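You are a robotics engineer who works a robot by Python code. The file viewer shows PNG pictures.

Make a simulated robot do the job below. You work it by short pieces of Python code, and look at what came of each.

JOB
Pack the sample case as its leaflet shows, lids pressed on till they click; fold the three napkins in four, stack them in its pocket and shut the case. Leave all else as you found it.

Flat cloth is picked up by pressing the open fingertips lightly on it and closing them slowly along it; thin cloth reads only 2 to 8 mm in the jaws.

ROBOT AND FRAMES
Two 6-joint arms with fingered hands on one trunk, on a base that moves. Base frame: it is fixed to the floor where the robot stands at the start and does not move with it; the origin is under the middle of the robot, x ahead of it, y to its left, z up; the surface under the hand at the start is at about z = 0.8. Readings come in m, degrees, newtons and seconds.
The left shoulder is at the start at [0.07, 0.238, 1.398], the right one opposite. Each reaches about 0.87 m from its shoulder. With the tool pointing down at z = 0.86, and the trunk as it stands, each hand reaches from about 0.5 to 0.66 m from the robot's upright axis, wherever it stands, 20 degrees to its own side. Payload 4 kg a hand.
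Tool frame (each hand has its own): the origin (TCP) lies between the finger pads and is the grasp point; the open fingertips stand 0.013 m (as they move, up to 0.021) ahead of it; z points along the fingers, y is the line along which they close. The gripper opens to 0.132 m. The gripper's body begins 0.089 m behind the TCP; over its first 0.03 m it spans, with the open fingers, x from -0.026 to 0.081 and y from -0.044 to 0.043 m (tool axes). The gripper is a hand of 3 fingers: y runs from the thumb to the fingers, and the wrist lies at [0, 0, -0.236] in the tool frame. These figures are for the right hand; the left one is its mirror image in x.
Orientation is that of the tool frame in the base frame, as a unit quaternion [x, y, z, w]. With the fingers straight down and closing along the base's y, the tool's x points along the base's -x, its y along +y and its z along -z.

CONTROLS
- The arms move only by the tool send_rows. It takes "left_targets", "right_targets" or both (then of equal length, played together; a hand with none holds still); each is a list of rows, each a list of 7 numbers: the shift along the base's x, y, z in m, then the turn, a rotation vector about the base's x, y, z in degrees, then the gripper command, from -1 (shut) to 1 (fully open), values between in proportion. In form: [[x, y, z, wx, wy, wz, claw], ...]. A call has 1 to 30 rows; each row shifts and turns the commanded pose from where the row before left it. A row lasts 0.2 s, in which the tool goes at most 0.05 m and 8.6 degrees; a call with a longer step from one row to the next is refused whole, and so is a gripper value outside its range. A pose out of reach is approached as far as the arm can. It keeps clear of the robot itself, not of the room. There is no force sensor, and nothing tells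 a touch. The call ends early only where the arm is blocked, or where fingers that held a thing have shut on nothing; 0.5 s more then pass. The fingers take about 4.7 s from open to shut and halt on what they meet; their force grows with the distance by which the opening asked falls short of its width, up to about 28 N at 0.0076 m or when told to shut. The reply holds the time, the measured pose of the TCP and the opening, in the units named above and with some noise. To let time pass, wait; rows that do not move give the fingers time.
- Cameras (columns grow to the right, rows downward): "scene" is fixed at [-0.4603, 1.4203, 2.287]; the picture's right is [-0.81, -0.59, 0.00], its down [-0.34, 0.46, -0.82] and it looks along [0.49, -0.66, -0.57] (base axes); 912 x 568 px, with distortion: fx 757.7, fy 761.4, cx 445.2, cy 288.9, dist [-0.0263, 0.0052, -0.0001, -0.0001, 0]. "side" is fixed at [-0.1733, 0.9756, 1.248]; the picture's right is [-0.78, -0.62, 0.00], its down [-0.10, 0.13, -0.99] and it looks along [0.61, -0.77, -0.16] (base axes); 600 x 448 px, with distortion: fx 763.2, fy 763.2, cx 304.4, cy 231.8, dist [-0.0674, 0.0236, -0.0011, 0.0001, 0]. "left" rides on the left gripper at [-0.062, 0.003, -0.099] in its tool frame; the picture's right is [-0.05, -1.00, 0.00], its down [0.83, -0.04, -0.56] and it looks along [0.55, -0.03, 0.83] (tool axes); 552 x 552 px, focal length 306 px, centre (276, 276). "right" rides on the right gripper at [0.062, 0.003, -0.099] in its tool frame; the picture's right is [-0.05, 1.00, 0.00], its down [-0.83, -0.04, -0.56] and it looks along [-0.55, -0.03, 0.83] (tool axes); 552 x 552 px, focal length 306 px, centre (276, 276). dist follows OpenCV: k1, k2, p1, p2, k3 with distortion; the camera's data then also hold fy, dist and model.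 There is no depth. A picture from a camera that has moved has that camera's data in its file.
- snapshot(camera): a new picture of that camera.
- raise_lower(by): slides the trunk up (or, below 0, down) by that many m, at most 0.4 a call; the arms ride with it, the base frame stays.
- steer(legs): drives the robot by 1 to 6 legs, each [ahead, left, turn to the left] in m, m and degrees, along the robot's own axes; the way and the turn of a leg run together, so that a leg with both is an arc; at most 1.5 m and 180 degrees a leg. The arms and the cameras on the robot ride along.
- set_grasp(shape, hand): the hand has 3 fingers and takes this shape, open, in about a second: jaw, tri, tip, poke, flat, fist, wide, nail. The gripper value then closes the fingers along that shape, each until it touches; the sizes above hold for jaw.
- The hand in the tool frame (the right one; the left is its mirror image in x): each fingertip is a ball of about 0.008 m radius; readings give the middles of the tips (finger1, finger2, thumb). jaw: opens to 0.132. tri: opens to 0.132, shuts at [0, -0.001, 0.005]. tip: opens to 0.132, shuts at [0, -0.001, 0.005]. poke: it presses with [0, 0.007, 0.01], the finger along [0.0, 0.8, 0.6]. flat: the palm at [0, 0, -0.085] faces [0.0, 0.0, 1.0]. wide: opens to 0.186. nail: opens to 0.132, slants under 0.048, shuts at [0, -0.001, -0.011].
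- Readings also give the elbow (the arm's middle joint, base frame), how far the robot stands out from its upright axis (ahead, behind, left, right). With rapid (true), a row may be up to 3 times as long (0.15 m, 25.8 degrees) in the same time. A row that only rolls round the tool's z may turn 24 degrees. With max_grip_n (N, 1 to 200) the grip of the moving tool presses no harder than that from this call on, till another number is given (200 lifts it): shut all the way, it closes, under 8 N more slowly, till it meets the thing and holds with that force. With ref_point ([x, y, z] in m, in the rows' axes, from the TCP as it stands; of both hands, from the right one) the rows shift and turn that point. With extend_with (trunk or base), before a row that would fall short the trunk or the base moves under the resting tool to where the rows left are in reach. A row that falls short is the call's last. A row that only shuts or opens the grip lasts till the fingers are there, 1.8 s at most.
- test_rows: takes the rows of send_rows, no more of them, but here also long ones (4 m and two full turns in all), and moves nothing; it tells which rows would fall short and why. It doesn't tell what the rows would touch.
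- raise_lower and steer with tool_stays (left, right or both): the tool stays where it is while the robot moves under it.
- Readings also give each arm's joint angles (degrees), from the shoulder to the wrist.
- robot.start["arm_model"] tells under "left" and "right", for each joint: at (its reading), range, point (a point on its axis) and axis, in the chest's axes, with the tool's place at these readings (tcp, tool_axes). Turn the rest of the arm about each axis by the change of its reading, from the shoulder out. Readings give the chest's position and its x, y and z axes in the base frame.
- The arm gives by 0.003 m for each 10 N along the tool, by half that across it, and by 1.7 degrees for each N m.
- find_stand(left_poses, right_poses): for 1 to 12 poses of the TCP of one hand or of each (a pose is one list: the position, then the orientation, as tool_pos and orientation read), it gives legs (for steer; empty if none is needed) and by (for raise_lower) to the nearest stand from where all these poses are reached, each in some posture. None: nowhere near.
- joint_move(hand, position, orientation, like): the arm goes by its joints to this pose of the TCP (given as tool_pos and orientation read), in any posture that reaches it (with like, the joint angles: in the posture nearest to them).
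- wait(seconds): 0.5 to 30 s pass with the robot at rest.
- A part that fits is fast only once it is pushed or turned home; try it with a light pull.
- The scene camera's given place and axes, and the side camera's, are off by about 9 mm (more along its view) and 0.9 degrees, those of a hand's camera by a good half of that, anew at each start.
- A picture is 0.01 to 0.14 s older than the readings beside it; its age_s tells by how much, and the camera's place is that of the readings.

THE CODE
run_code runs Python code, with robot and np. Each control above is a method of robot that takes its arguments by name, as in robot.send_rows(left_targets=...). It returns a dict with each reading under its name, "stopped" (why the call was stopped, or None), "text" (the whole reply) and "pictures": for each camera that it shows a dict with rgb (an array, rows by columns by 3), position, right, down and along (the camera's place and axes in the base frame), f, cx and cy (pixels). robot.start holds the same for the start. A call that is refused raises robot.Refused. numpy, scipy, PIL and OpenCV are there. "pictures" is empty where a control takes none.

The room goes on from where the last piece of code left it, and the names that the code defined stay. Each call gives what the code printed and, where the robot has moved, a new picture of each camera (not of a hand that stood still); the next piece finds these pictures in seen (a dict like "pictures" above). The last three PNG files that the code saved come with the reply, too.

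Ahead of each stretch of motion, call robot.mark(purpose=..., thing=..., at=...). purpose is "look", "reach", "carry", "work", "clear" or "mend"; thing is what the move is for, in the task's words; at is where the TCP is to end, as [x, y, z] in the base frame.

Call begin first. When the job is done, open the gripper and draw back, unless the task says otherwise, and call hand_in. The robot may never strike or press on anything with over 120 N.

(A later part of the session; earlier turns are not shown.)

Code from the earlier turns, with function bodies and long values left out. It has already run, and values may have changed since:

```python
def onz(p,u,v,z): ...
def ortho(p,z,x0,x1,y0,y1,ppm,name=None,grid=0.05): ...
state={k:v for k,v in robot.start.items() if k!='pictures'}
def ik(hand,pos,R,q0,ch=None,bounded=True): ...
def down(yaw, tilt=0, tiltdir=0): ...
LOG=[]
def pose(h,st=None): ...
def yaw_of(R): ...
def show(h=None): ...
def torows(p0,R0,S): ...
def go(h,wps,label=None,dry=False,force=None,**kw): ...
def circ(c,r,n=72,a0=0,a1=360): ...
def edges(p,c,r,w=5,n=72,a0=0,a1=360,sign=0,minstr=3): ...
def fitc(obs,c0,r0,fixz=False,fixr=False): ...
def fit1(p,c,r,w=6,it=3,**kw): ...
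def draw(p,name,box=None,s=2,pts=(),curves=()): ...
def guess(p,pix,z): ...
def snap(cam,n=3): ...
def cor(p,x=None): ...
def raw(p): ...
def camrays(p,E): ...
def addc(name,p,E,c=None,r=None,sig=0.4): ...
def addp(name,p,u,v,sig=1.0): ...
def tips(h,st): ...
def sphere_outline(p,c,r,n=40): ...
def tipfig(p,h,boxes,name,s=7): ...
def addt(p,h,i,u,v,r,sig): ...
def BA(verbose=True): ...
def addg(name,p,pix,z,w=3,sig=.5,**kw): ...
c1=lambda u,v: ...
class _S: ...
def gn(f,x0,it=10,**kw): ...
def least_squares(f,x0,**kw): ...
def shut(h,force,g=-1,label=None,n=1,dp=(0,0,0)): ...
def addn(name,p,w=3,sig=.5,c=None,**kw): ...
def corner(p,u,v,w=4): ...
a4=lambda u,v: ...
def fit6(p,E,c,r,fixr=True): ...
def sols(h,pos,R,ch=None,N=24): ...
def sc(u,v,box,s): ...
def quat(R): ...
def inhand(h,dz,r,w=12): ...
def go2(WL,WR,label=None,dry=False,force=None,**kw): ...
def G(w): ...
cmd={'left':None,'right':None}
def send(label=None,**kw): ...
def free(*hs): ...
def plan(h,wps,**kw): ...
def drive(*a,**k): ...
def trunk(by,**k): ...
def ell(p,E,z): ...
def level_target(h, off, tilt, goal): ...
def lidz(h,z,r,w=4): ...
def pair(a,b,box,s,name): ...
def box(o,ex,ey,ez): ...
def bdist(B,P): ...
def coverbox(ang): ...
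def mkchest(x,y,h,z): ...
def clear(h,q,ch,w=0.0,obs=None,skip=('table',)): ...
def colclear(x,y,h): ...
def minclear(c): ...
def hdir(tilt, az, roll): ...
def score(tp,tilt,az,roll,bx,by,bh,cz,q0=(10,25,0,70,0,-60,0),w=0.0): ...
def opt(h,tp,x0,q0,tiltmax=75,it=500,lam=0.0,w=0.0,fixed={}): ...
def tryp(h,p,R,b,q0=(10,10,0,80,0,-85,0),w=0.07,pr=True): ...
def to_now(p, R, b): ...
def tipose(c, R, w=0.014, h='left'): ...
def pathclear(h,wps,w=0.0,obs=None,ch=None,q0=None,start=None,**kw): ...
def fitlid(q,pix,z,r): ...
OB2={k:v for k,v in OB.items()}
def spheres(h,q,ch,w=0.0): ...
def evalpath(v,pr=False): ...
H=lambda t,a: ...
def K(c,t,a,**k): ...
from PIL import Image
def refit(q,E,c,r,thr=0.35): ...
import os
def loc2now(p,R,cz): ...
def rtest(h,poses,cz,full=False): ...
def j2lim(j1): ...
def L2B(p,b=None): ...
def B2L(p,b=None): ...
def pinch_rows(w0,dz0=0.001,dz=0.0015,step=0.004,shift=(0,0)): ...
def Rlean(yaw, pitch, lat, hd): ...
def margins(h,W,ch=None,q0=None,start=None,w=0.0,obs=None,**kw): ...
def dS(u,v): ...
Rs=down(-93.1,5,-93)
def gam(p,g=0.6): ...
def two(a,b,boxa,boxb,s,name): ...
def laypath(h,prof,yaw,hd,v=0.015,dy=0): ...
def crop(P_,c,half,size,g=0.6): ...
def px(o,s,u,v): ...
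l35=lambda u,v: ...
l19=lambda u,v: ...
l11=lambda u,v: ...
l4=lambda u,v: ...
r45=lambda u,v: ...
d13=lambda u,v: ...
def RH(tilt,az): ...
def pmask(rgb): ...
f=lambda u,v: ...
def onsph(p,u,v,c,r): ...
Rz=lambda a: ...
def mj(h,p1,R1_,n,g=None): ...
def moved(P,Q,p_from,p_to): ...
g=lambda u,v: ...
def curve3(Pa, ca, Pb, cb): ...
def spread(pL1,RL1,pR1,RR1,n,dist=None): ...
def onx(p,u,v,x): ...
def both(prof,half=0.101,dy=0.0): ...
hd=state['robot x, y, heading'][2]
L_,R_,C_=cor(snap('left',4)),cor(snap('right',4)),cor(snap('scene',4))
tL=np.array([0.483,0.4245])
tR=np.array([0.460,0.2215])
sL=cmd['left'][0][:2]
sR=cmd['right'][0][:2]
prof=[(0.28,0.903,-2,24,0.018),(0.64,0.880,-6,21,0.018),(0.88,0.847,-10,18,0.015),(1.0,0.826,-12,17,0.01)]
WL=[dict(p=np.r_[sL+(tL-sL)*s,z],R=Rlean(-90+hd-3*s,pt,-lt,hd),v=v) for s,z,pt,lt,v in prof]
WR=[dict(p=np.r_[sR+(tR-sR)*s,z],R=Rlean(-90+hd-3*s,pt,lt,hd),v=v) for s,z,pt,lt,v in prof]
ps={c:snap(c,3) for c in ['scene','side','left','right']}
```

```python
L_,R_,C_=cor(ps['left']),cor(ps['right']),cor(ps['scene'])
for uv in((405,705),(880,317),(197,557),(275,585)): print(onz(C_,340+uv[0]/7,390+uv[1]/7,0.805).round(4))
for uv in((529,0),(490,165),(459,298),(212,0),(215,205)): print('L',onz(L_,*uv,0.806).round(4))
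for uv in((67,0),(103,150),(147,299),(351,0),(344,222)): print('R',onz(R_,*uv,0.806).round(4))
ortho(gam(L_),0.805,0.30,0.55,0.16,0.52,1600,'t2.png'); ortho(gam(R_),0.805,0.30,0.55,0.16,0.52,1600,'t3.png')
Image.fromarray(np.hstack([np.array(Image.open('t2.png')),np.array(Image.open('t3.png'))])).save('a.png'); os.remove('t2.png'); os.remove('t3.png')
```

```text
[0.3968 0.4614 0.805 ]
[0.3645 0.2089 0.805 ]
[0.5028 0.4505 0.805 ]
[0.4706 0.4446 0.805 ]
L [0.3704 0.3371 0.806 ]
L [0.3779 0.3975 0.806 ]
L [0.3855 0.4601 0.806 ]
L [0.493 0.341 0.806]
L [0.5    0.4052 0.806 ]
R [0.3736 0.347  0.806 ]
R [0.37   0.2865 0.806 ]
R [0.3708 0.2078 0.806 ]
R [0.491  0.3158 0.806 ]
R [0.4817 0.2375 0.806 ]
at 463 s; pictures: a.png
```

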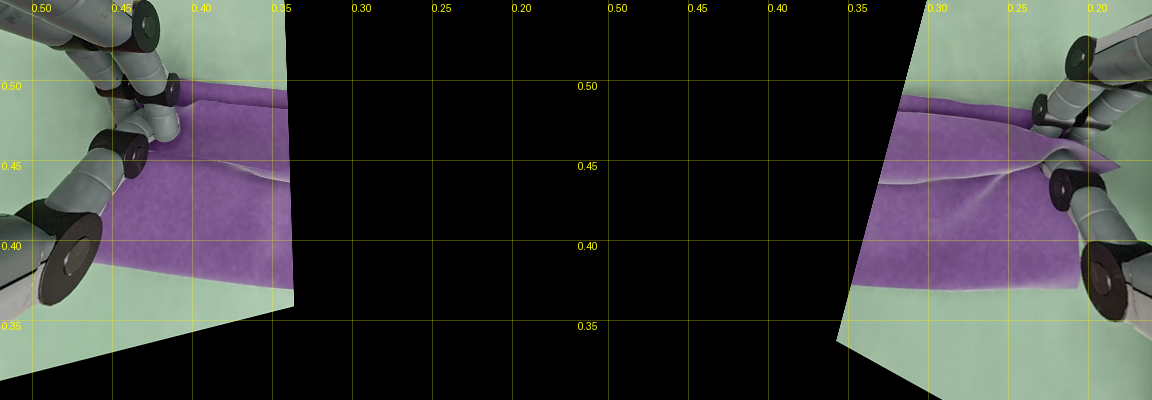

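```python
fw=np.array([np.cos(np.radians(-7)),np.sin(np.radians(-7)),0])
def rel(h,d0):
    p,R=cmd[h]; s=-1 if h=='left' else 1
    R2_=Rlean(-90+hd-3,-8,s*17,hd); R3_=Rlean(-90+hd-3,2,s*18,hd)
    return [dict(p=p+fw*d0+[0,0,-0.003],R=R,n=2,g=-1),dict(p=p+fw*(d0+0.004)+[0,0,-0.002],R=R2_,n=4,g=G(0.034)),dict(p=p+fw*(d0+0.014)+[0,0,0.012],n=3,g=G(0.04)),dict(p=p+fw*(d0+0.010)+[0,-s*0.015,0.09],R=R3_,v=0.025,g=G(0.05))]
WL=rel('left',0.007); WR=rel('right',0.011)
margins('left',WL,w=0.04); margins('right',WR,w=0.04)
robot.mark(purpose='clear',thing='purple napkin',at=WR[-1]['p'].round(3).tolist())
go2(WL,WR)
ps={c:snap(c,3) for c in ['scene','left','right']}
L_,R_,C_=cor(ps['left']),cor(ps['right']),cor(ps['scene'])
ortho(gam(L_),0.805,0.30,0.55,0.16,0.52,1800,'t2.png'); ortho(gam(R_),0.805,0.30,0.55,0.16,0.52,1800,'t3.png')
Image.fromarray(np.hstack([np.array(Image.open('t2.png')),np.array(Image.open('t3.png'))])).save('a.png'); os.remove('t2.png'); os.remove('t3.png')
draw(gam(cor(ps['scene']),0.5),'c.png',(340,390,480,510),7)
```

```text
left n 14 err 0.00 j2 margin min 2.1 at 13 j4 min 30 j6 -91.0 j7 -2.0 -1.0 {}
right n 14 err 0.00 j2 margin min 3.8 at 11 j4 min 37 j6 -91.0 j7 4.0 5.0 {}
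left [0.4995 0.4374 0.9153] yaw -96.3 z [ 0.017 -0.31  -0.951] open 0.0486 q [15.2, -7.7, 0.0, 78.1, 10.4, -90.7, -1.4]
right [0.4798 0.2029 0.9152] yaw -96.3 z [ 0.05   0.302 -0.952] open 0.0493 q [14.0, -5.7, 0.0, 80.1, 12.2, -91.7, 4.8]
t 466.3 base [-0.0147, 0.3595, -3.4] chest [-0.012, 0.3568, 1.4506] stopped None
  off [-0.0004 -0.     -0.0007] [-0.001  -0.001  -0.0008]
at 466 s; pictures: scene, right, left, side, a.png, c.png
```

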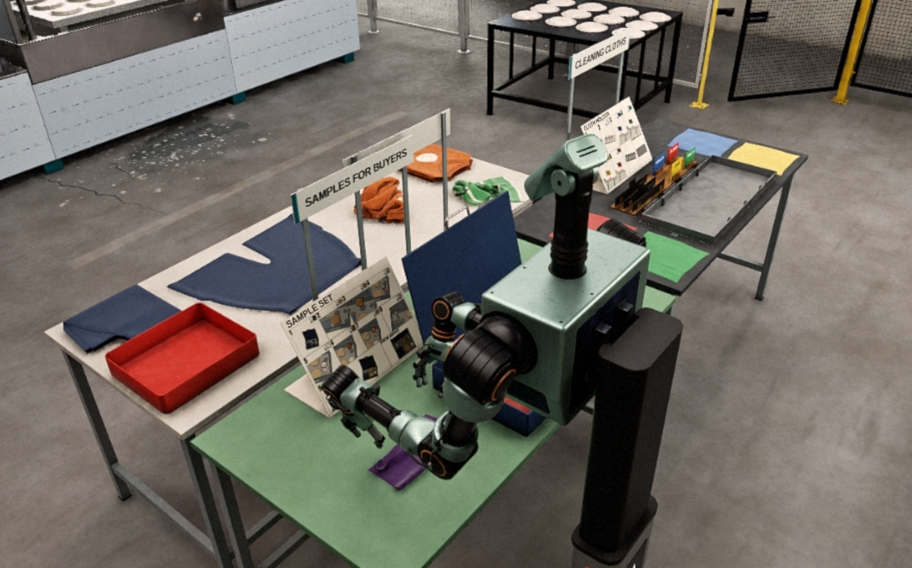

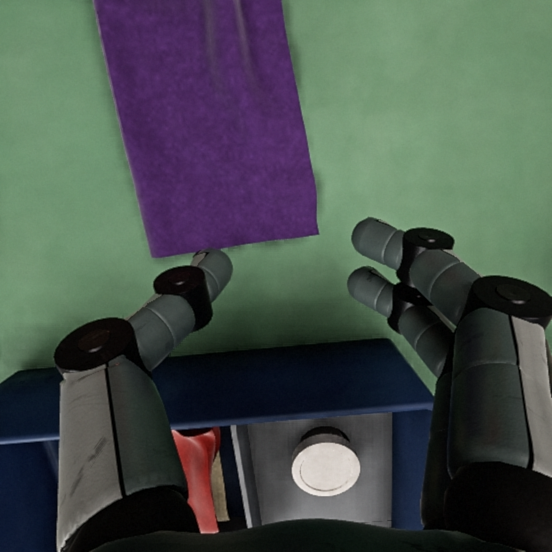

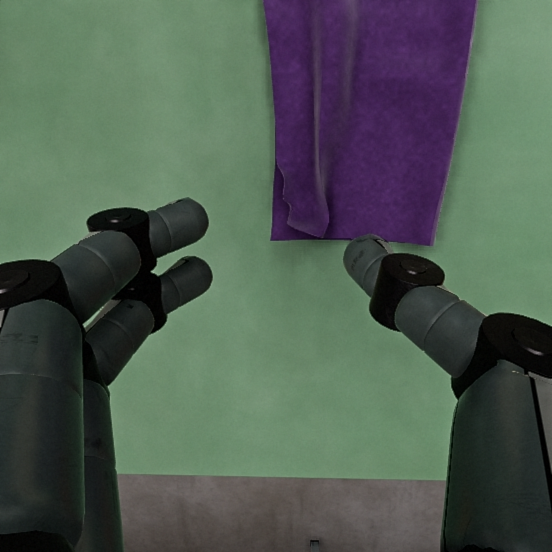

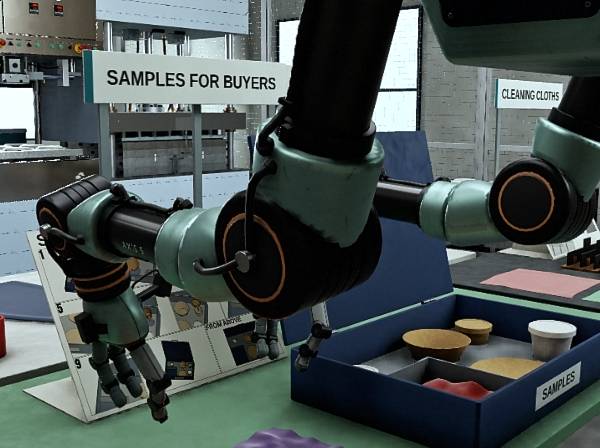

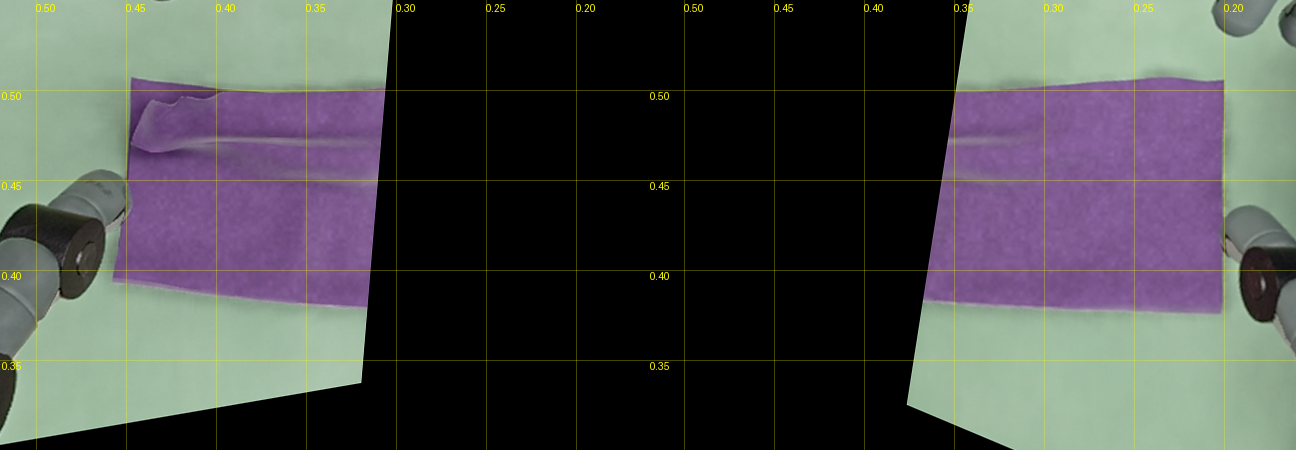

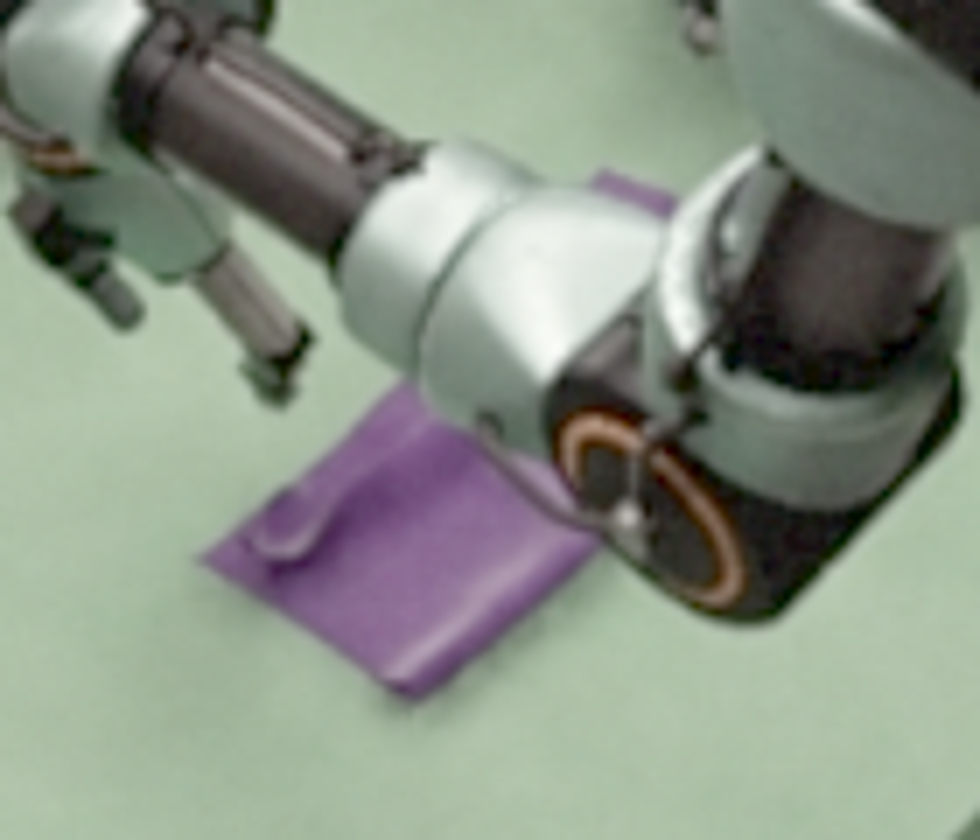

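```python
last=None
for i,(lab,c,p,st) in enumerate(LOG):
    if c=='right' and 270<st['t']<415:
        p_,R__=pose('right',st); print(i,lab,st['t'],p_.round(4),'yaw %.1f'%yaw_of(R__),R__[:,2].round(2),st['right_opening'],st['robot x, y, heading'],st['chest position'][2])
```

```text
at 466 s; pictures: none, as the robot has not moved
```

```python
print(len(LOG),[ (l[0],l[1],l[3]['t']) for l in LOG[-5:]])
cands=[k for k,v in globals().items() if isinstance(v,dict) and 'rgb' in v and 'state' in v]
rows=[]
for k in cands:
    st=globals()[k]['state']
    if st['t']>250:
        p_,R__=pose('right',st); rows.append((st['t'],k,globals()[k]['cam'],p_.round(4).tolist(),round(yaw_of(R__),1),st['right_opening'],st['robot x, y, heading'],st['chest position'][2]))
for r_ in sorted(rows): print(r_)
```

```text
6.2)]
(251.5, 'L43', 'left', [0.3485, 0.1614, 0.8148], np.float64(-94.7), 0.0, [-0.242, 0.3201, -5.6], 1.3171)
(251.5, 'R26', 'right', [0.3485, 0.1614, 0.8148], np.float64(-94.7), 0.0, [-0.242, 0.3201, -5.6], 1.3171)
(254.6, 'D12', 'side', [0.3484, 0.1604, 0.9552], np.float64(-94.7), 0.0, [-0.242, 0.3201, -5.6], 1.4618)
(254.6, 'L44', 'left', [0.3484, 0.1604, 0.9552], np.float64(-94.7), 0.0, [-0.242, 0.3201, -5.6], 1.4618)
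(254.6, 'R27', 'right', [0.3484, 0.1604, 0.9552], np.float64(-94.7), 0.0, [-0.242, 0.3201, -5.6], 1.4618)
(254.6, 'S8', 'scene', [0.3484, 0.1604, 0.9552], np.float64(-94.7), 0.0, [-0.242, 0.3201, -5.6], 1.4618)
(262.4, 'S9', 'scene', [0.2531, 0.1699, 0.8259], np.float64(-95.2), 0.0, [-0.242, 0.3201, -5.6], 1.4618)
(267.0, 'R28', 'right', [0.2514, 0.091, 0.9307], np.float64(-25.0), 0.0789, [-0.242, 0.3201, -5.6], 1.4618)
(267.0, 'S10', 'scene', [0.2514, 0.091, 0.9307], np.float64(-25.0), 0.0789, [-0.242, 0.3201, -5.6], 1.4618)
(268.7, 'R29', 'right', [0.2997, 0.2731, 0.9309], np.float64(-5.0), 0.0789, [-0.2401, 0.3172, 14.2], 1.4618)
(268.7, 'S11', 'scene', [0.2997, 0.2731, 0.9309], np.float64(-5.0), 0.0789, [-0.2401, 0.3172, 14.2], 1.4618)
(276.4, 'R30', 'right', [0.2999, 0.2622, 0.9545], np.float64(-2.5), 0.0085, [-0.2402, 0.3172, 14.2], 1.4618)
(276.4, 'S12', 'scene', [0.2999, 0.2622, 0.9545], np.float64(-2.5), 0.0085, [-0.2402, 0.3172, 14.2], 1.4618)
(281.9, 'R31', 'right', [0.3221, -0.0122, 0.8457], np.float64(-2.7), 0.0085, [-0.2402, 0.3172, 14.2], 1.4618)
(281.9, 'q31', 'right', [0.3221, -0.0122, 0.8457], np.float64(-2.7), 0.0085, [-0.2402, 0.3172, 14.2], 1.4618)
(285.6, 'D13', 'side', [0.3285, 0.0003, 0.9341], np.float64(-9.8), 0.0496, [-0.2402, 0.3172, 14.2], 1.4618)
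(285.6, 'R32', 'right', [0.3285, 0.0003, 0.9341], np.float64(-9.8), 0.0496, [-0.2402, 0.3172, 14.2], 1.4618)
(290.2, 'R33', 'right', [0.3202, -0.0416, 0.8231], np.float64(-93.1), 0.0571, [-0.2402, 0.3172, 14.2], 1.4618)
(290.2, 'S13', 'scene', [0.3202, -0.0416, 0.8231], np.float64(-93.1), 0.0571, [-0.2402, 0.3172, 14.2], 1.4618)
(292.0, 'R34', 'right', [0.3293, -0.0099, 0.9448], np.float64(-85.1), 0.0564, [-0.2402, 0.3172, 14.1], 1.4618)
(292.0, 'S14', 'scene', [0.3293, -0.0099, 0.9448], np.float64(-85.1), 0.0564, [-0.2402, 0.3172, 14.1], 1.4618)
(297.7, 'L45', 'left', [0.3684, 0.4216, 0.9542], np.float64(-93.2), 0.0612, [-0.2332, 0.5634, -3.3], 1.4618)
(297.7, 'R35', 'right', [0.3684, 0.4216, 0.9542], np.float64(-93.2), 0.0612, [-0.2332, 0.5634, -3.3], 1.4618)
(297.7, 'S15', 'scene', [0.3684, 0.4216, 0.9542], np.float64(-93.2), 0.0612, [-0.2332, 0.5634, -3.3], 1.4618)
(304.9, 'L46', 'left', [0.3714, 0.4273, 0.815], np.float64(-92.8), 0.0, [-0.2332, 0.5633, -3.4], 1.3295)
(304.9, 'R36', 'right', [0.3714, 0.4273, 0.815], np.float64(-92.8), 0.0, [-0.2332, 0.5633, -3.4], 1.3295)
(306.1, 'L47', 'left', [0.3711, 0.4267, 0.8498], np.float64(-92.8), 0.0, [-0.2333, 0.5633, -3.4], 1.3697)
(306.1, 'R37', 'right', [0.3711, 0.4267, 0.8498], np.float64(-92.8), 0.0, [-0.2333, 0.5633, -3.4], 1.3697)
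(306.1, 'S16', 'scene', [0.3711, 0.4267, 0.8498], np.float64(-92.8), 0.0, [-0.2333, 0.5633, -3.4], 1.3697)
(310.4, 'R38', 'right', [0.3785, 0.427, 0.8387], np.float64(-92.8), 0.0391, [-0.2332, 0.5633, -3.4], 1.3697)
(310.4, 'S17', 'scene', [0.3785, 0.427, 0.8387], np.float64(-92.8), 0.0391, [-0.2332, 0.5633, -3.4], 1.3697)
(315.2, 'L48', 'left', [0.3678, 0.4323, 0.8278], np.float64(-92.8), 0.0571, [-0.2332, 0.5633, -3.4], 1.3416)
(315.2, 'R39', 'right', [0.3678, 0.4323, 0.8278], np.float64(-92.8), 0.0571, [-0.2332, 0.5633, -3.4], 1.3416)
(321.0, 'L49', 'left', [0.3765, 0.4328, 0.8414], np.float64(-92.4), 0.0296, [-0.2332, 0.5633, -3.4], 1.3416)
(321.0, 'R40', 'right', [0.3765, 0.4328, 0.8414], np.float64(-92.4), 0.0296, [-0.2332, 0.5633, -3.4], 1.3416)
(325.3, 'L50', 'left', [0.3774, 0.4409, 0.8148], np.float64(-93.5), 0.0, [-0.2332, 0.5633, -3.4], 1.3417)
(325.3, 'R41', 'right', [0.3774, 0.4409, 0.8148], np.float64(-93.5), 0.0, [-0.2332, 0.5633, -3.4], 1.3417)
(339.8, 'L51', 'left', [0.2542, 0.4339, 0.8259], np.float64(-93.5), 0.0, [-0.2332, 0.5633, -3.4], 1.4904)
(339.8, 'R42', 'right', [0.2542, 0.4339, 0.8259], np.float64(-93.5), 0.0, [-0.2332, 0.5633, -3.4], 1.4904)
(339.8, 'S18', 'scene', [0.2542, 0.4339, 0.8259], np.float64(-93.5), 0.0, [-0.2332, 0.5633, -3.4], 1.4904)
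(349.7, 'L52', 'left', [0.3614, 0.2216, 0.841], np.float64(-93.5), 0.0, [-0.1292, 0.3494, -3.1], 1.4904)
(349.7, 'R43', 'right', [0.3614, 0.2216, 0.841], np.float64(-93.5), 0.0, [-0.1292, 0.3494, -3.1], 1.4904)
(349.7, 'S19', 'scene', [0.3614, 0.2216, 0.841], np.float64(-93.5), 0.0, [-0.1292, 0.3494, -3.1], 1.4904)
(359.4, 'R44', 'right', [0.2777, 0.1272, 0.9359], np.float64(-28.1), 0.049, [-0.1293, 0.3495, -3.1], 1.4904)
(359.4, 'S20', 'scene', [0.2777, 0.1272, 0.9359], np.float64(-28.1), 0.049, [-0.1293, 0.3495, -3.1], 1.4904)
(361.3, 'R45', 'right', [0.3345, 0.3232, 0.9357], np.float64(-2.7), 0.049, [-0.1278, 0.3483, 22.5], 1.4904)
(361.3, 'S21', 'scene', [0.3345, 0.3232, 0.9357], np.float64(-2.7), 0.049, [-0.1278, 0.3483, 22.5], 1.4904)
(366.5, 'R46', 'right', [0.338, 0.3221, 0.8146], np.float64(-2.2), 0.0, [-0.1278, 0.3483, 22.4], 1.4904)
(368.4, 'R47', 'right', [0.3365, 0.3183, 0.865], np.float64(-2.2), 0.0, [-0.1278, 0.3483, 22.4], 1.4904)
(370.4, 'R48', 'right', [0.3352, 0.2752, 0.9554], np.float64(-2.3), 0.0, [-0.1278, 0.3483, 22.4], 1.4904)
(370.4, 'S22', 'scene', [0.3352, 0.2752, 0.9554], np.float64(-2.3), 0.0, [-0.1278, 0.3483, 22.4], 1.4904)
(375.9, 'R49', 'right', [0.3284, -0.0102, 0.8521], np.float64(-3.1), 0.0, [-0.1278, 0.3483, 22.4], 1.4904)
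(380.0, 'R50', 'right', [0.3258, -0.0128, 0.9259], np.float64(-30.1), 0.053, [-0.1278, 0.3483, 22.4], 1.4904)
(380.0, 'S23', 'scene', [0.3258, -0.0128, 0.9259], np.float64(-30.1), 0.053, [-0.1278, 0.3483, 22.4], 1.4904)
(386.2, 'R51', 'right', [0.3319, -0.0085, 0.9451], np.float64(-85.1), 0.0401, [-0.1278, 0.3483, 22.4], 1.4904)
(386.2, 'S24', 'scene', [0.3319, -0.0085, 0.9451], np.float64(-85.1), 0.0401, [-0.1278, 0.3483, 22.4], 1.4904)
(393.1, 'L53', 'left', [0.3983, -0.1036, 0.9499], np.float64(-90.9), 0.0401, [0.1839, 0.1619, -0.9], 1.4904)
(395.6, 'L54', 'left', [0.397, -0.1034, 0.9501], np.float64(-90.9), 0.0401, [0.1838, 0.1619, -0.9], 1.4905)
(398.0, 'L55', 'left', [0.3973, -0.1032, 0.9503], np.float64(-90.9), 0.0401, [0.1839, 0.162, -0.9], 1.4904)
(402.3, 'D14', 'side', [0.3978, -0.1032, 0.9503], np.float64(-90.9), 0.0401, [0.1839, 0.1619, -0.9], 1.4904)
(402.3, 'L56', 'left', [0.3978, -0.1032, 0.9503], np.float64(-90.9), 0.0401, [0.1839, 0.1619, -0.9], 1.4904)
(408.5, 'D15', 'side', [0.3976, -0.1026, 0.9504], np.float64(-90.9), 0.0401, [0.1839, 0.1619, -0.9], 1.4904)
(408.5, 'L57', 'left', [0.3976, -0.1026, 0.9504], np.float64(-90.9), 0.0401, [0.1839, 0.1619, -0.9], 1.4904)
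(408.5, 'S25', 'scene', [0.3976, -0.1026, 0.9504], np.float64(-90.9), 0.0401, [0.1839, 0.1619, -0.9], 1.4904)
(416.0, 'R52', 'right', [0.6451, 0.3158, 0.8955], np.float64(-45.6), 0.036, [0.1519, 0.2848, 17.8], 1.4904)
(435.1, 'L1', 'left', [0.4391, 0.2315, 0.9843], np.float64(-98.5), 0.0496, [-0.0147, 0.3595, -3.4], 1.4904)
(435.1, 'R1', 'right', [0.4391, 0.2315, 0.9843], np.float64(-98.5), 0.0496, [-0.0147, 0.3595, -3.4], 1.4904)
(435.1, 'R1m', 'right', [0.4391, 0.2315, 0.9843], np.float64(-98.5), 0.0496, [-0.0147, 0.3595, -3.4], 1.4904)
(441.2, 'R2', 'right', [0.5085, 0.2872, 0.9748], np.float64(-124.4), 0.0445, [-0.0147, 0.3595, -3.4], 1.4904)
(448.6, 'R3', 'right', [0.597, 0.3451, 0.9921], np.float64(-124.4), 0.0, [-0.0147, 0.3595, -3.4], 1.4904)
(452.6, 'S_', 'side', [0.5587, 0.2228, 1.0852], np.float64(-93.3), 0.0, [-0.0147, 0.3595, -3.4], 1.4904)
(466.3, 'C_', 'scene', [0.4798, 0.2029, 0.9152], np.float64(-96.3), 0.0493, [-0.0147, 0.3595, -3.4], 1.4506)
(466.3, 'L_', 'left', [0.4798, 0.2029, 0.9152], np.float64(-96.3), 0.0493, [-0.0147, 0.3595, -3.4], 1.4506)
(466.3, 'R_', 'right', [0.4798, 0.2029, 0.9152], np.float64(-96.3), 0.0493, [-0.0147, 0.3595, -3.4], 1.4506)
at 466 s; pictures: none, as the robot has not moved
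```

```python
ims=[np.array(Image.fromarray(gam(globals()[k])['rgb']).resize((460,460))) for k in('R45','R46','R48','R49','R50','R51')]
Image.fromarray(np.vstack([np.hstack(ims[:3]),np.hstack(ims[3:])])).save('a.png')
bx,by,bh=state['robot x, y, heading']
for b in((bx,by,20),(bx,by,24),(-0.05,0.35,21)):
    ch=mkchest(b[0]+0.003,b[1],b[2],1.4506); print(b,'col',round(colclear(*b),3))
    q=state['right_joint angles']
    for p,R in(((0.439,0.3265,0.93),down(-4)),((0.439,0.3265,0.811),down(-4,1.5,86)),((0.439,0.30,0.95),down(-4)),((0.335,0.185,0.934),down(-3.1,10,87)),((0.331,0.055,0.905),down(-3.1,14,87)),((0.326,-0.017,0.845),down(-3.1,4,-93)),((0.3275,-0.038,0.835),Rs)):
        q,e=ik('right',p,R,q,ch); c=clear('right',q,ch,0.04,OB2); print('  ',p,q.round(),round(e,2),round(q[1]-j2lim(q[0]),1),{k:v for k,v in c.items() if v[0]<0.04 and k not in('table',)})
```

```text
(-0.0147, 0.3595, 20) col 0.083
   (0.439, 0.3265, 0.93) [  -0.  -10.    0.  101.  -11. -101.  -68.] 0.0 -1.0 {}
   (0.439, 0.3265, 0.811) [  1.  -6.   0.  78.  -5. -79. -65.] 0.0 3.0 {}
   (0.439, 0.3, 0.95) [  -1.   -6.    0.  106.   -6. -105.  -68.] 0.0 3.4 {}
   (0.335, 0.185, 0.934) [-32.  30.   0. 125.  33. -83. -51.] 0.0 39.0 {}
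   (0.331, 0.055, 0.905) [-55.  71.   0. 112.  63. -36. -49.] 0.0 79.9 {'case': (0.024, 36)}
   (0.326, -0.017, 0.845) [-43.  49.   0. 102.  39. -58. -54.] 0.0 58.3 {'pk2': (0.005, 39)}
   (0.3275, -0.038, 0.835) [-42.  49.   0.  98.  39. -56.  33.] 0.0 58.3 {'front': (0.034, 38), 'pk1': (0.03, 30), 'pk2': (0.009, 35)}
(-0.0147, 0.3595, 24) col 0.092
   (0.439, 0.3265, 0.93) [  -3.   -5.    0.  104.   -5. -102.  -63.] 0.0 4.3 {}
   (0.439, 0.3265, 0.811) [ -1.  -3.   0.  81.  -1. -79. -62.] 0.0 6.7 {}
   (0.439, 0.3, 0.95) [  -4.   -0.    0.  110.   -0. -106.  -62.] 0.0 9.4 {}
   (0.335, 0.185, 0.934) [-38.  39.   0. 126.  37. -74. -42.] 0.0 47.8 {}
   (0.331, 0.055, 0.905) [-66.  80.   0. 112.  60. -23. -36.] 0.55 89.1 {'case': (0.019, 36)}
   (0.326, -0.017, 0.845) [-50.  54.   0. 102.  41. -51. -47.] 0.0 62.9 {'pk2': (0.005, 39)}
   (0.3275, -0.038, 0.835) [-49.  53.   0.  98.  41. -49.  40.] 0.0 62.3 {'front': (0.034, 38), 'pk1': (0.03, 30), 'pk2': (0.009, 35)}
(-0.05, 0.35, 21) col 0.121
   (0.439, 0.3265, 0.93) [   6.   -7.    0.   95.   -7. -100.  -66.] 0.0 2.2 {}
   (0.439, 0.3265, 0.811) [  8.  -5.   0.  71.  -3. -78. -64.] 0.0 5.0 {}
   (0.439, 0.3, 0.95) [   5.   -3.    0.  100.   -3. -105.  -66.] 0.0 6.2 {}
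   (0.335, 0.185, 0.934) [-26.  29.   0. 121.  34. -85. -52.] 0.0 38.4 {}
   (0.331, 0.055, 0.905) [-47.  65.   0. 109.  65. -44. -54.] 0.0 74.4 {'case': (0.024, 36)}
   (0.326, -0.017, 0.845) [-37.  48.   0.  99.  40. -62. -57.] 0.0 56.6 {'pk2': (0.005, 39)}
   (0.3275, -0.038, 0.835) [-36.  48.   0.  95.  40. -60.  31.] 0.0 56.7 {'front': (0.034, 38), 'pk1': (0.03, 30), 'pk2': (0.009, 35)}
at 466 s; pictures: a.png
```

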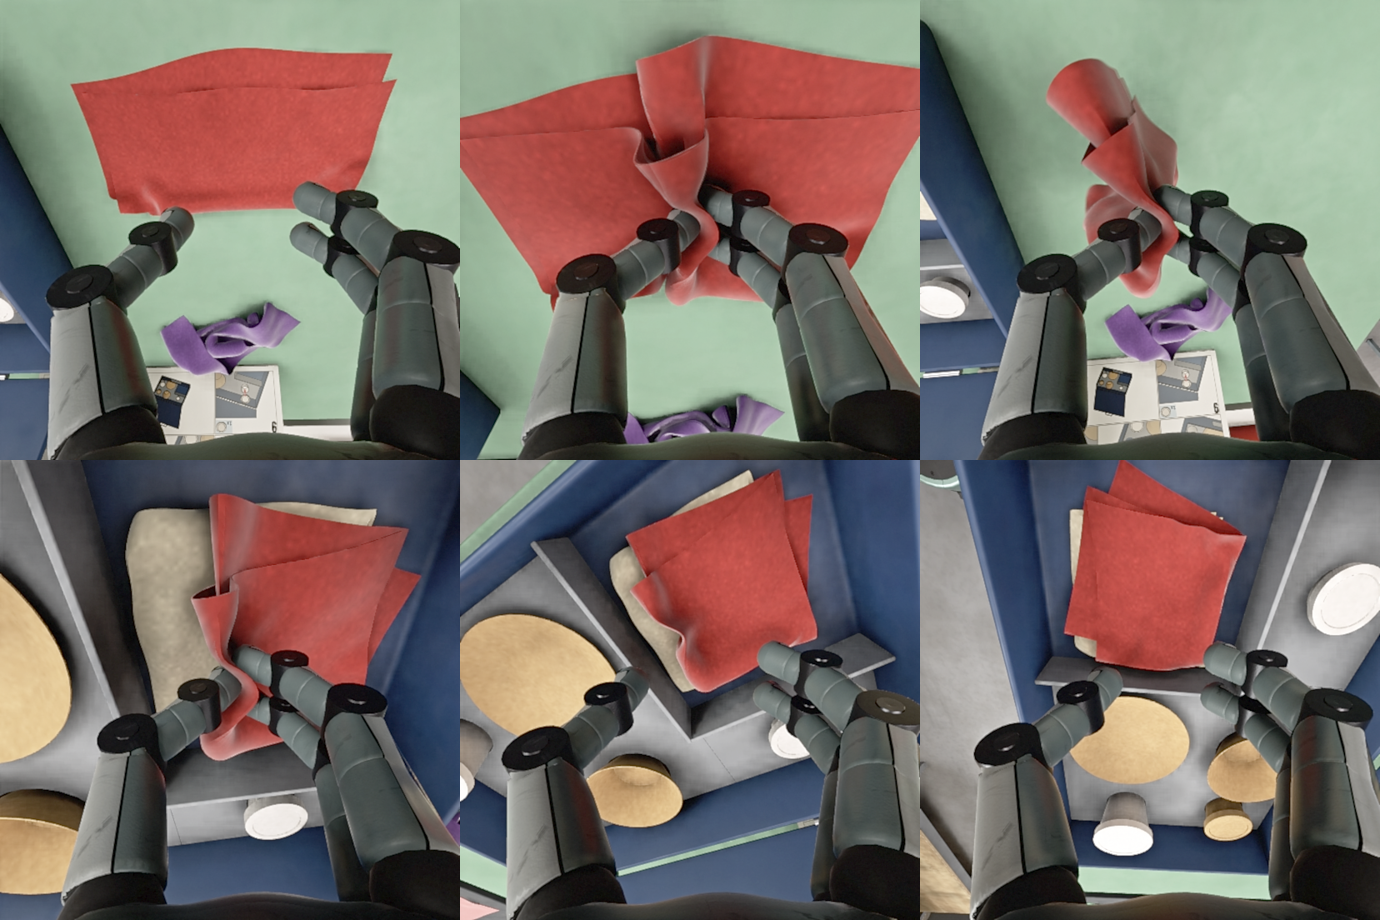

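```python
b=(-0.06,0.35,21.5); cen=np.array([0.439,0.3265])
p,R=to_now([cen[0],cen[1],0.935],down(-4),b); print(p)
WR=[dict(p=p,R=R,g=G(0.05),v=0.03)]; WL=[dict(p=L2B([0.40,0.24,0.98]),R=down(-80+hd),g=G(0.05),v=0.03)]
margins('left',WL,w=0.05); margins('right',WR,w=0.05)
robot.mark(purpose='reach',thing='purple napkin: middle of the strip',at=[0.439,0.3265,0.935])
go2(WL,WR)
drive(*b)
R_=cor(snap('right',4)); ortho(gam(R_),0.806,0.32,0.56,0.16,0.50,2800,'a.png')
```

```text
[0.428  0.1281 0.935 ]
left n 8 err 0.00 j2 margin min 2.4 at 0 j4 min 80 j6 -111.0 j7 -0.0 10.0 {}
right n 10 err 0.00 j2 margin min 3.6 at 9 j4 min 80 j6 -101.0 j7 -65.0 1.0 {'case': (0.033, 40, 7)}
left [0.3987 0.5756 0.9793] yaw -83.7 z [-0.005 -0.003 -1.   ] open 0.0486 q [-0.9, 1.0, 0.0, 112.3, 1.2, -111.5, 10.1]
right [0.4272 0.1278 0.9348] yaw -28.7 z [ 0.005 -0.005 -1.   ] open 0.0493 q [6.5, -6.2, 0.0, 95.2, -6.5, -101.2, -65.1]
t 468.8 base [-0.0148, 0.3595, -3.4] chest [-0.0122, 0.3572, 1.4506] stopped None
  off [-0.0001  0.0002 -0.0007] [-0.0008 -0.0003 -0.0002]
left [0.2288 0.7174 0.9791] yaw -59.3 z [-0.005 -0.004 -1.   ] open 0.0486 q [-0.8, 1.0, 0.0, 112.2, 1.2, -111.5, 10.0]
right [0.4391 0.3214 0.9344] yaw -4.5 z [ 0.006 -0.002 -1.   ] open 0.0493 q [6.6, -6.2, 0.0, 95.1, -6.6, -101.2, -65.0]
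t 470.6 base [-0.0602, 0.3488, 21.0] chest [-0.0557, 0.3489, 1.4506] stopped None
at 471 s; pictures: scene, right, left, side, a.png
```

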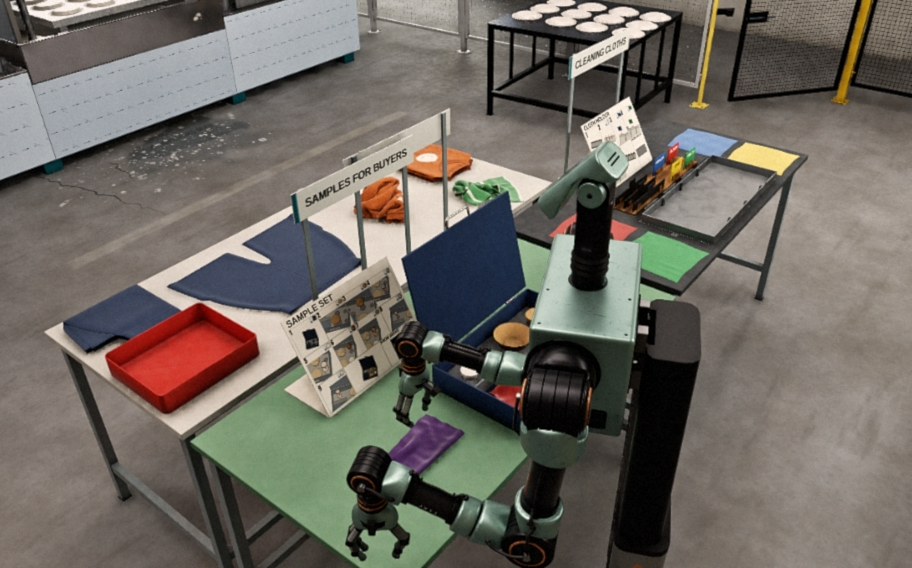

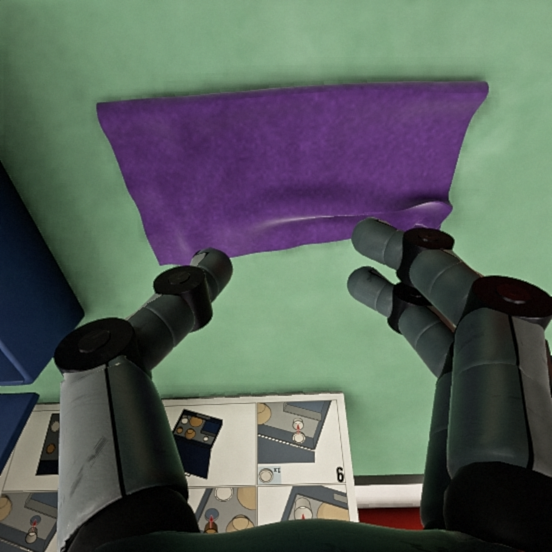

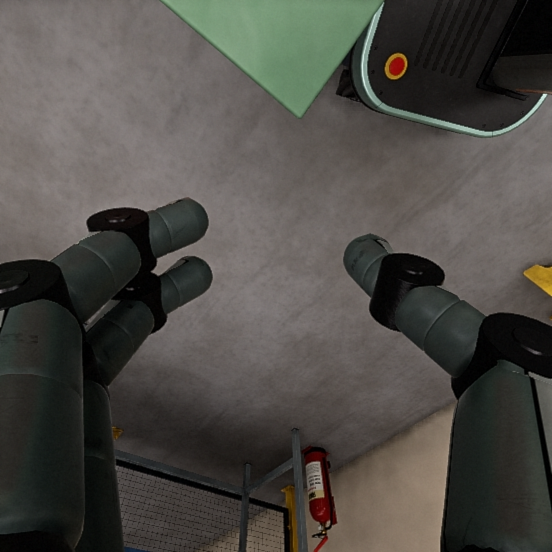

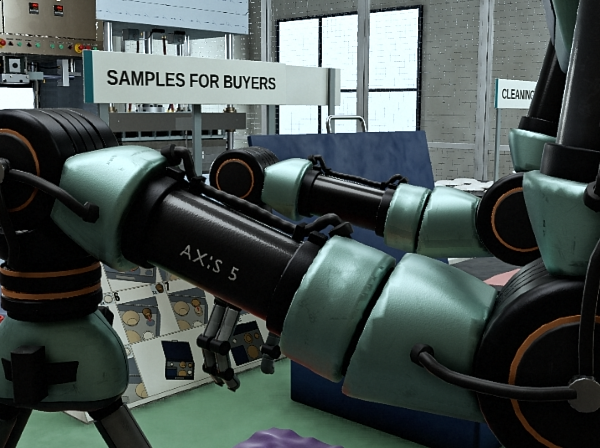

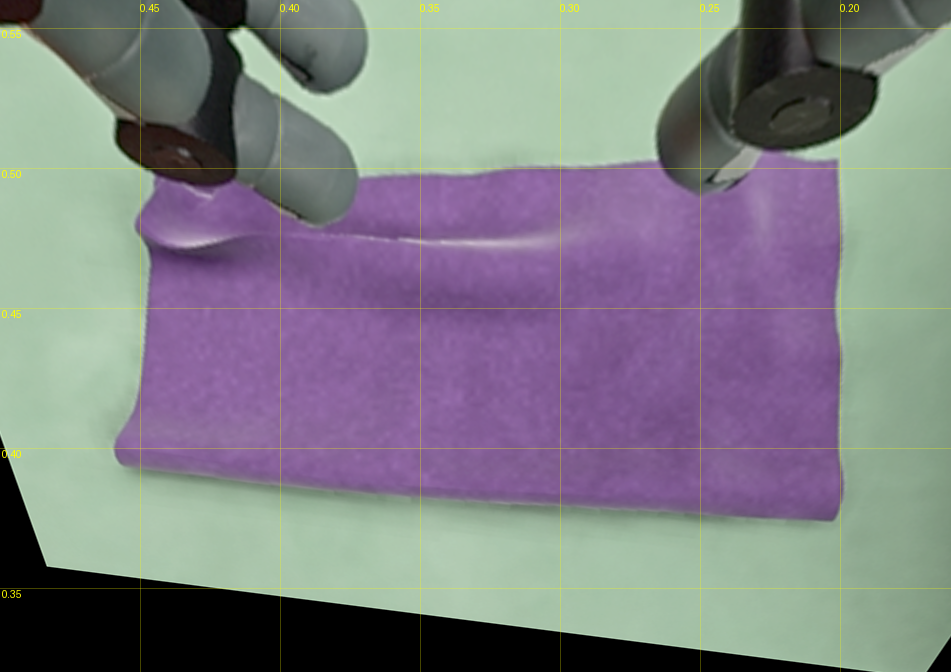

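```python
Rp=down(-2.2,1.5,87.8)
W=[dict(p=[0.4395,0.3252,0.83],R=Rp,v=0.025),dict(p=[0.4395,0.3252,0.8112],v=0.007)]
margins('right',W,w=0.05)
robot.mark(purpose='reach',thing='purple napkin: middle of the strip',at=[0.4395,0.3252,0.8112])
go('right',W)
print(tips('right',state))
r=send('pinch',right_targets=[[0,0,0,0,0,0,-1]]); r=send('pinch',right_targets=[[0,0,0,0,0,0,-1]]); show('right'); print(state['right_fingertips'])
R_=cor(snap('right',3)); draw(gam(R_),'a.png',None,1.8)
```

```text
right n 8 err 0.00 j2 margin min 3.7 at 0 j4 min 69 j6 -99.0 j7 -66.0 -65.0 {}
right [0.4392 0.325  0.8147] yaw -2.3 z [ 0.004  0.02  -1.   ] open 0.05 q [8.9, -4.1, 0.0, 70.3, -3.0, -78.5, -65.4]
t 472.6 base [-0.0603, 0.3488, 21.0] chest [-0.0584, 0.3489, 1.4507] stopped None
  off [-0.0003 -0.0002  0.0035]
[array([0.4286, 0.3585, 0.8102]), array([0.4541, 0.358 , 0.8098]), array([0.4386, 0.2911, 0.8109])]
right [0.4392 0.3245 0.8132] yaw -2.3 z [ 0.005  0.026 -1.   ] open 0.0051 q [8.7, -3.9, 0.0, 70.3, -2.6, -78.2, -65.5]
t 476.1 base [-0.0603, 0.3488, 21.0] chest [-0.0576, 0.3488, 1.4506] stopped None
[[0.0116, 0.0037, 0.0032], [-0.0125, 0.0007, 0.0043], [0.0001, -0.0116, 0.0017]]
at 476 s; pictures: scene, right, side, a.png
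```

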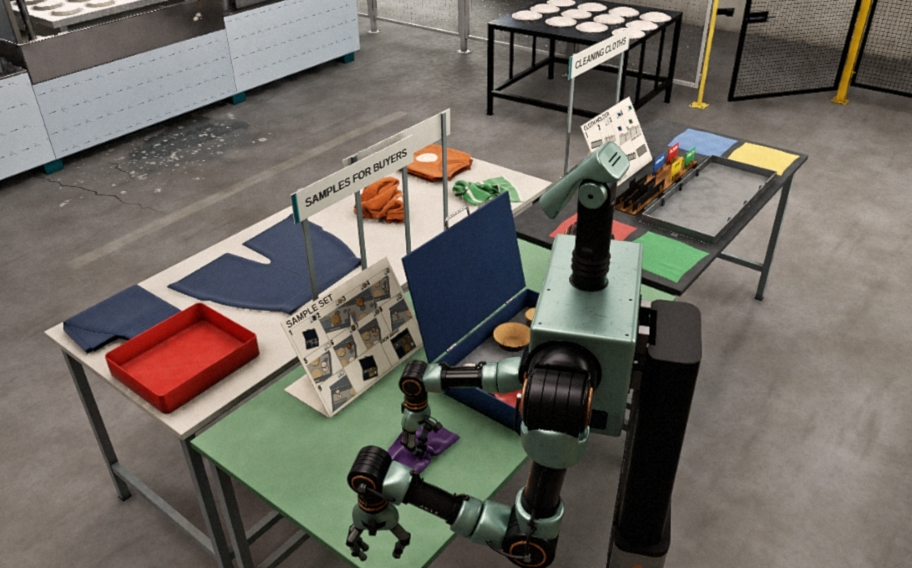

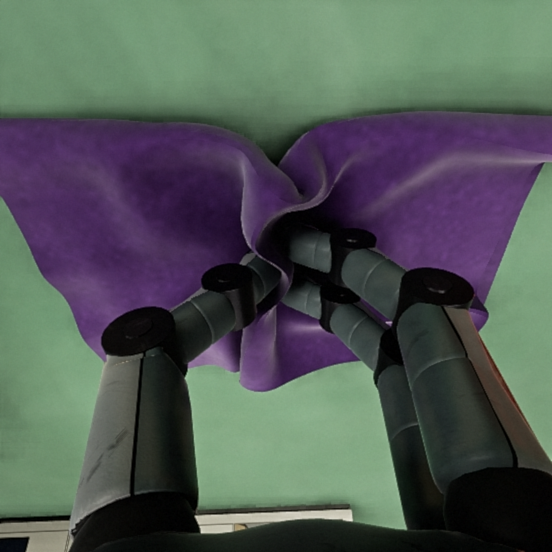

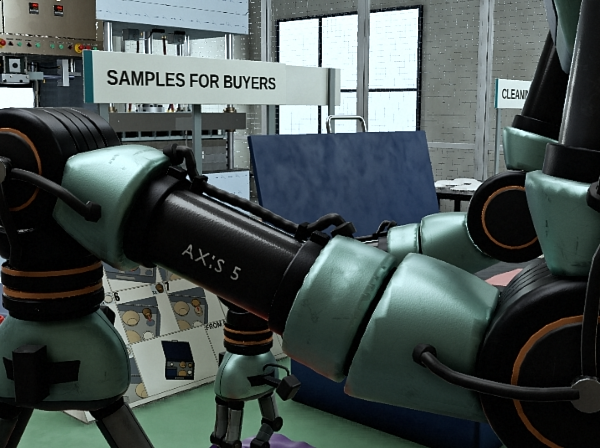

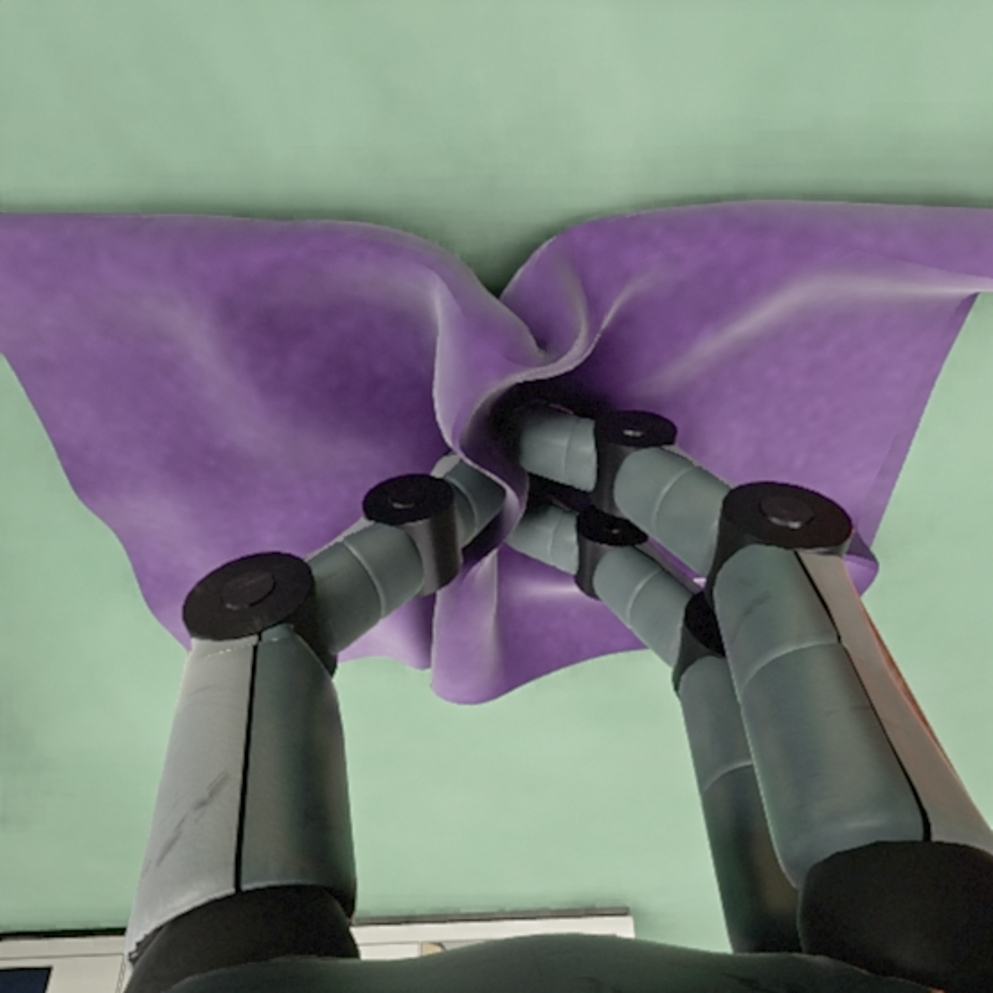

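```python
W=[dict(p=[0.438,0.323,0.865],R=down(-2.3),v=0.015),dict(p=[0.425,0.31,0.935],v=0.02),dict(p=[0.39,0.275,0.958],v=0.02)]
margins('right',W)
robot.mark(purpose='work',thing='purple napkin: second fold',at=[0.39,0.275,0.958])
go('right',W); print(state['right_fingertips'])
R_=cor(snap('right',3)); draw(gam(R_),'a.png',(100,20,450,400),2.5)
draw(gam(cor(snap('scene',4)),0.5),'b.png',(370,360,500,480),7)
draw(gam(cor(snap('side',3)),0.5),'c.png',(160,300,380,448),4)
```

```text
right n 11 err 0.00 j2 margin min 4.3 at 6 j4 min 70 j6 -107.0 j7 -68.0 -66.0 {}
right [0.3891 0.2742 0.959 ] yaw -2.3 z [-0.002  0.002 -1.   ] open 0.0044 q [-3.5, -1.8, 0.0, 111.1, -1.8, -107.6, -67.2]
t 478.9 base [-0.0603, 0.3488, 21.0] chest [-0.0572, 0.3487, 1.4506] stopped None
  off [-0.0009 -0.0008  0.001 ]
[[0.0113, 0.0036, 0.0032], [-0.0125, 0.0007, 0.0043], [0.0001, -0.0116, 0.0017]]
at 480 s; pictures: scene, right, side, a.png, b.png, c.png
```

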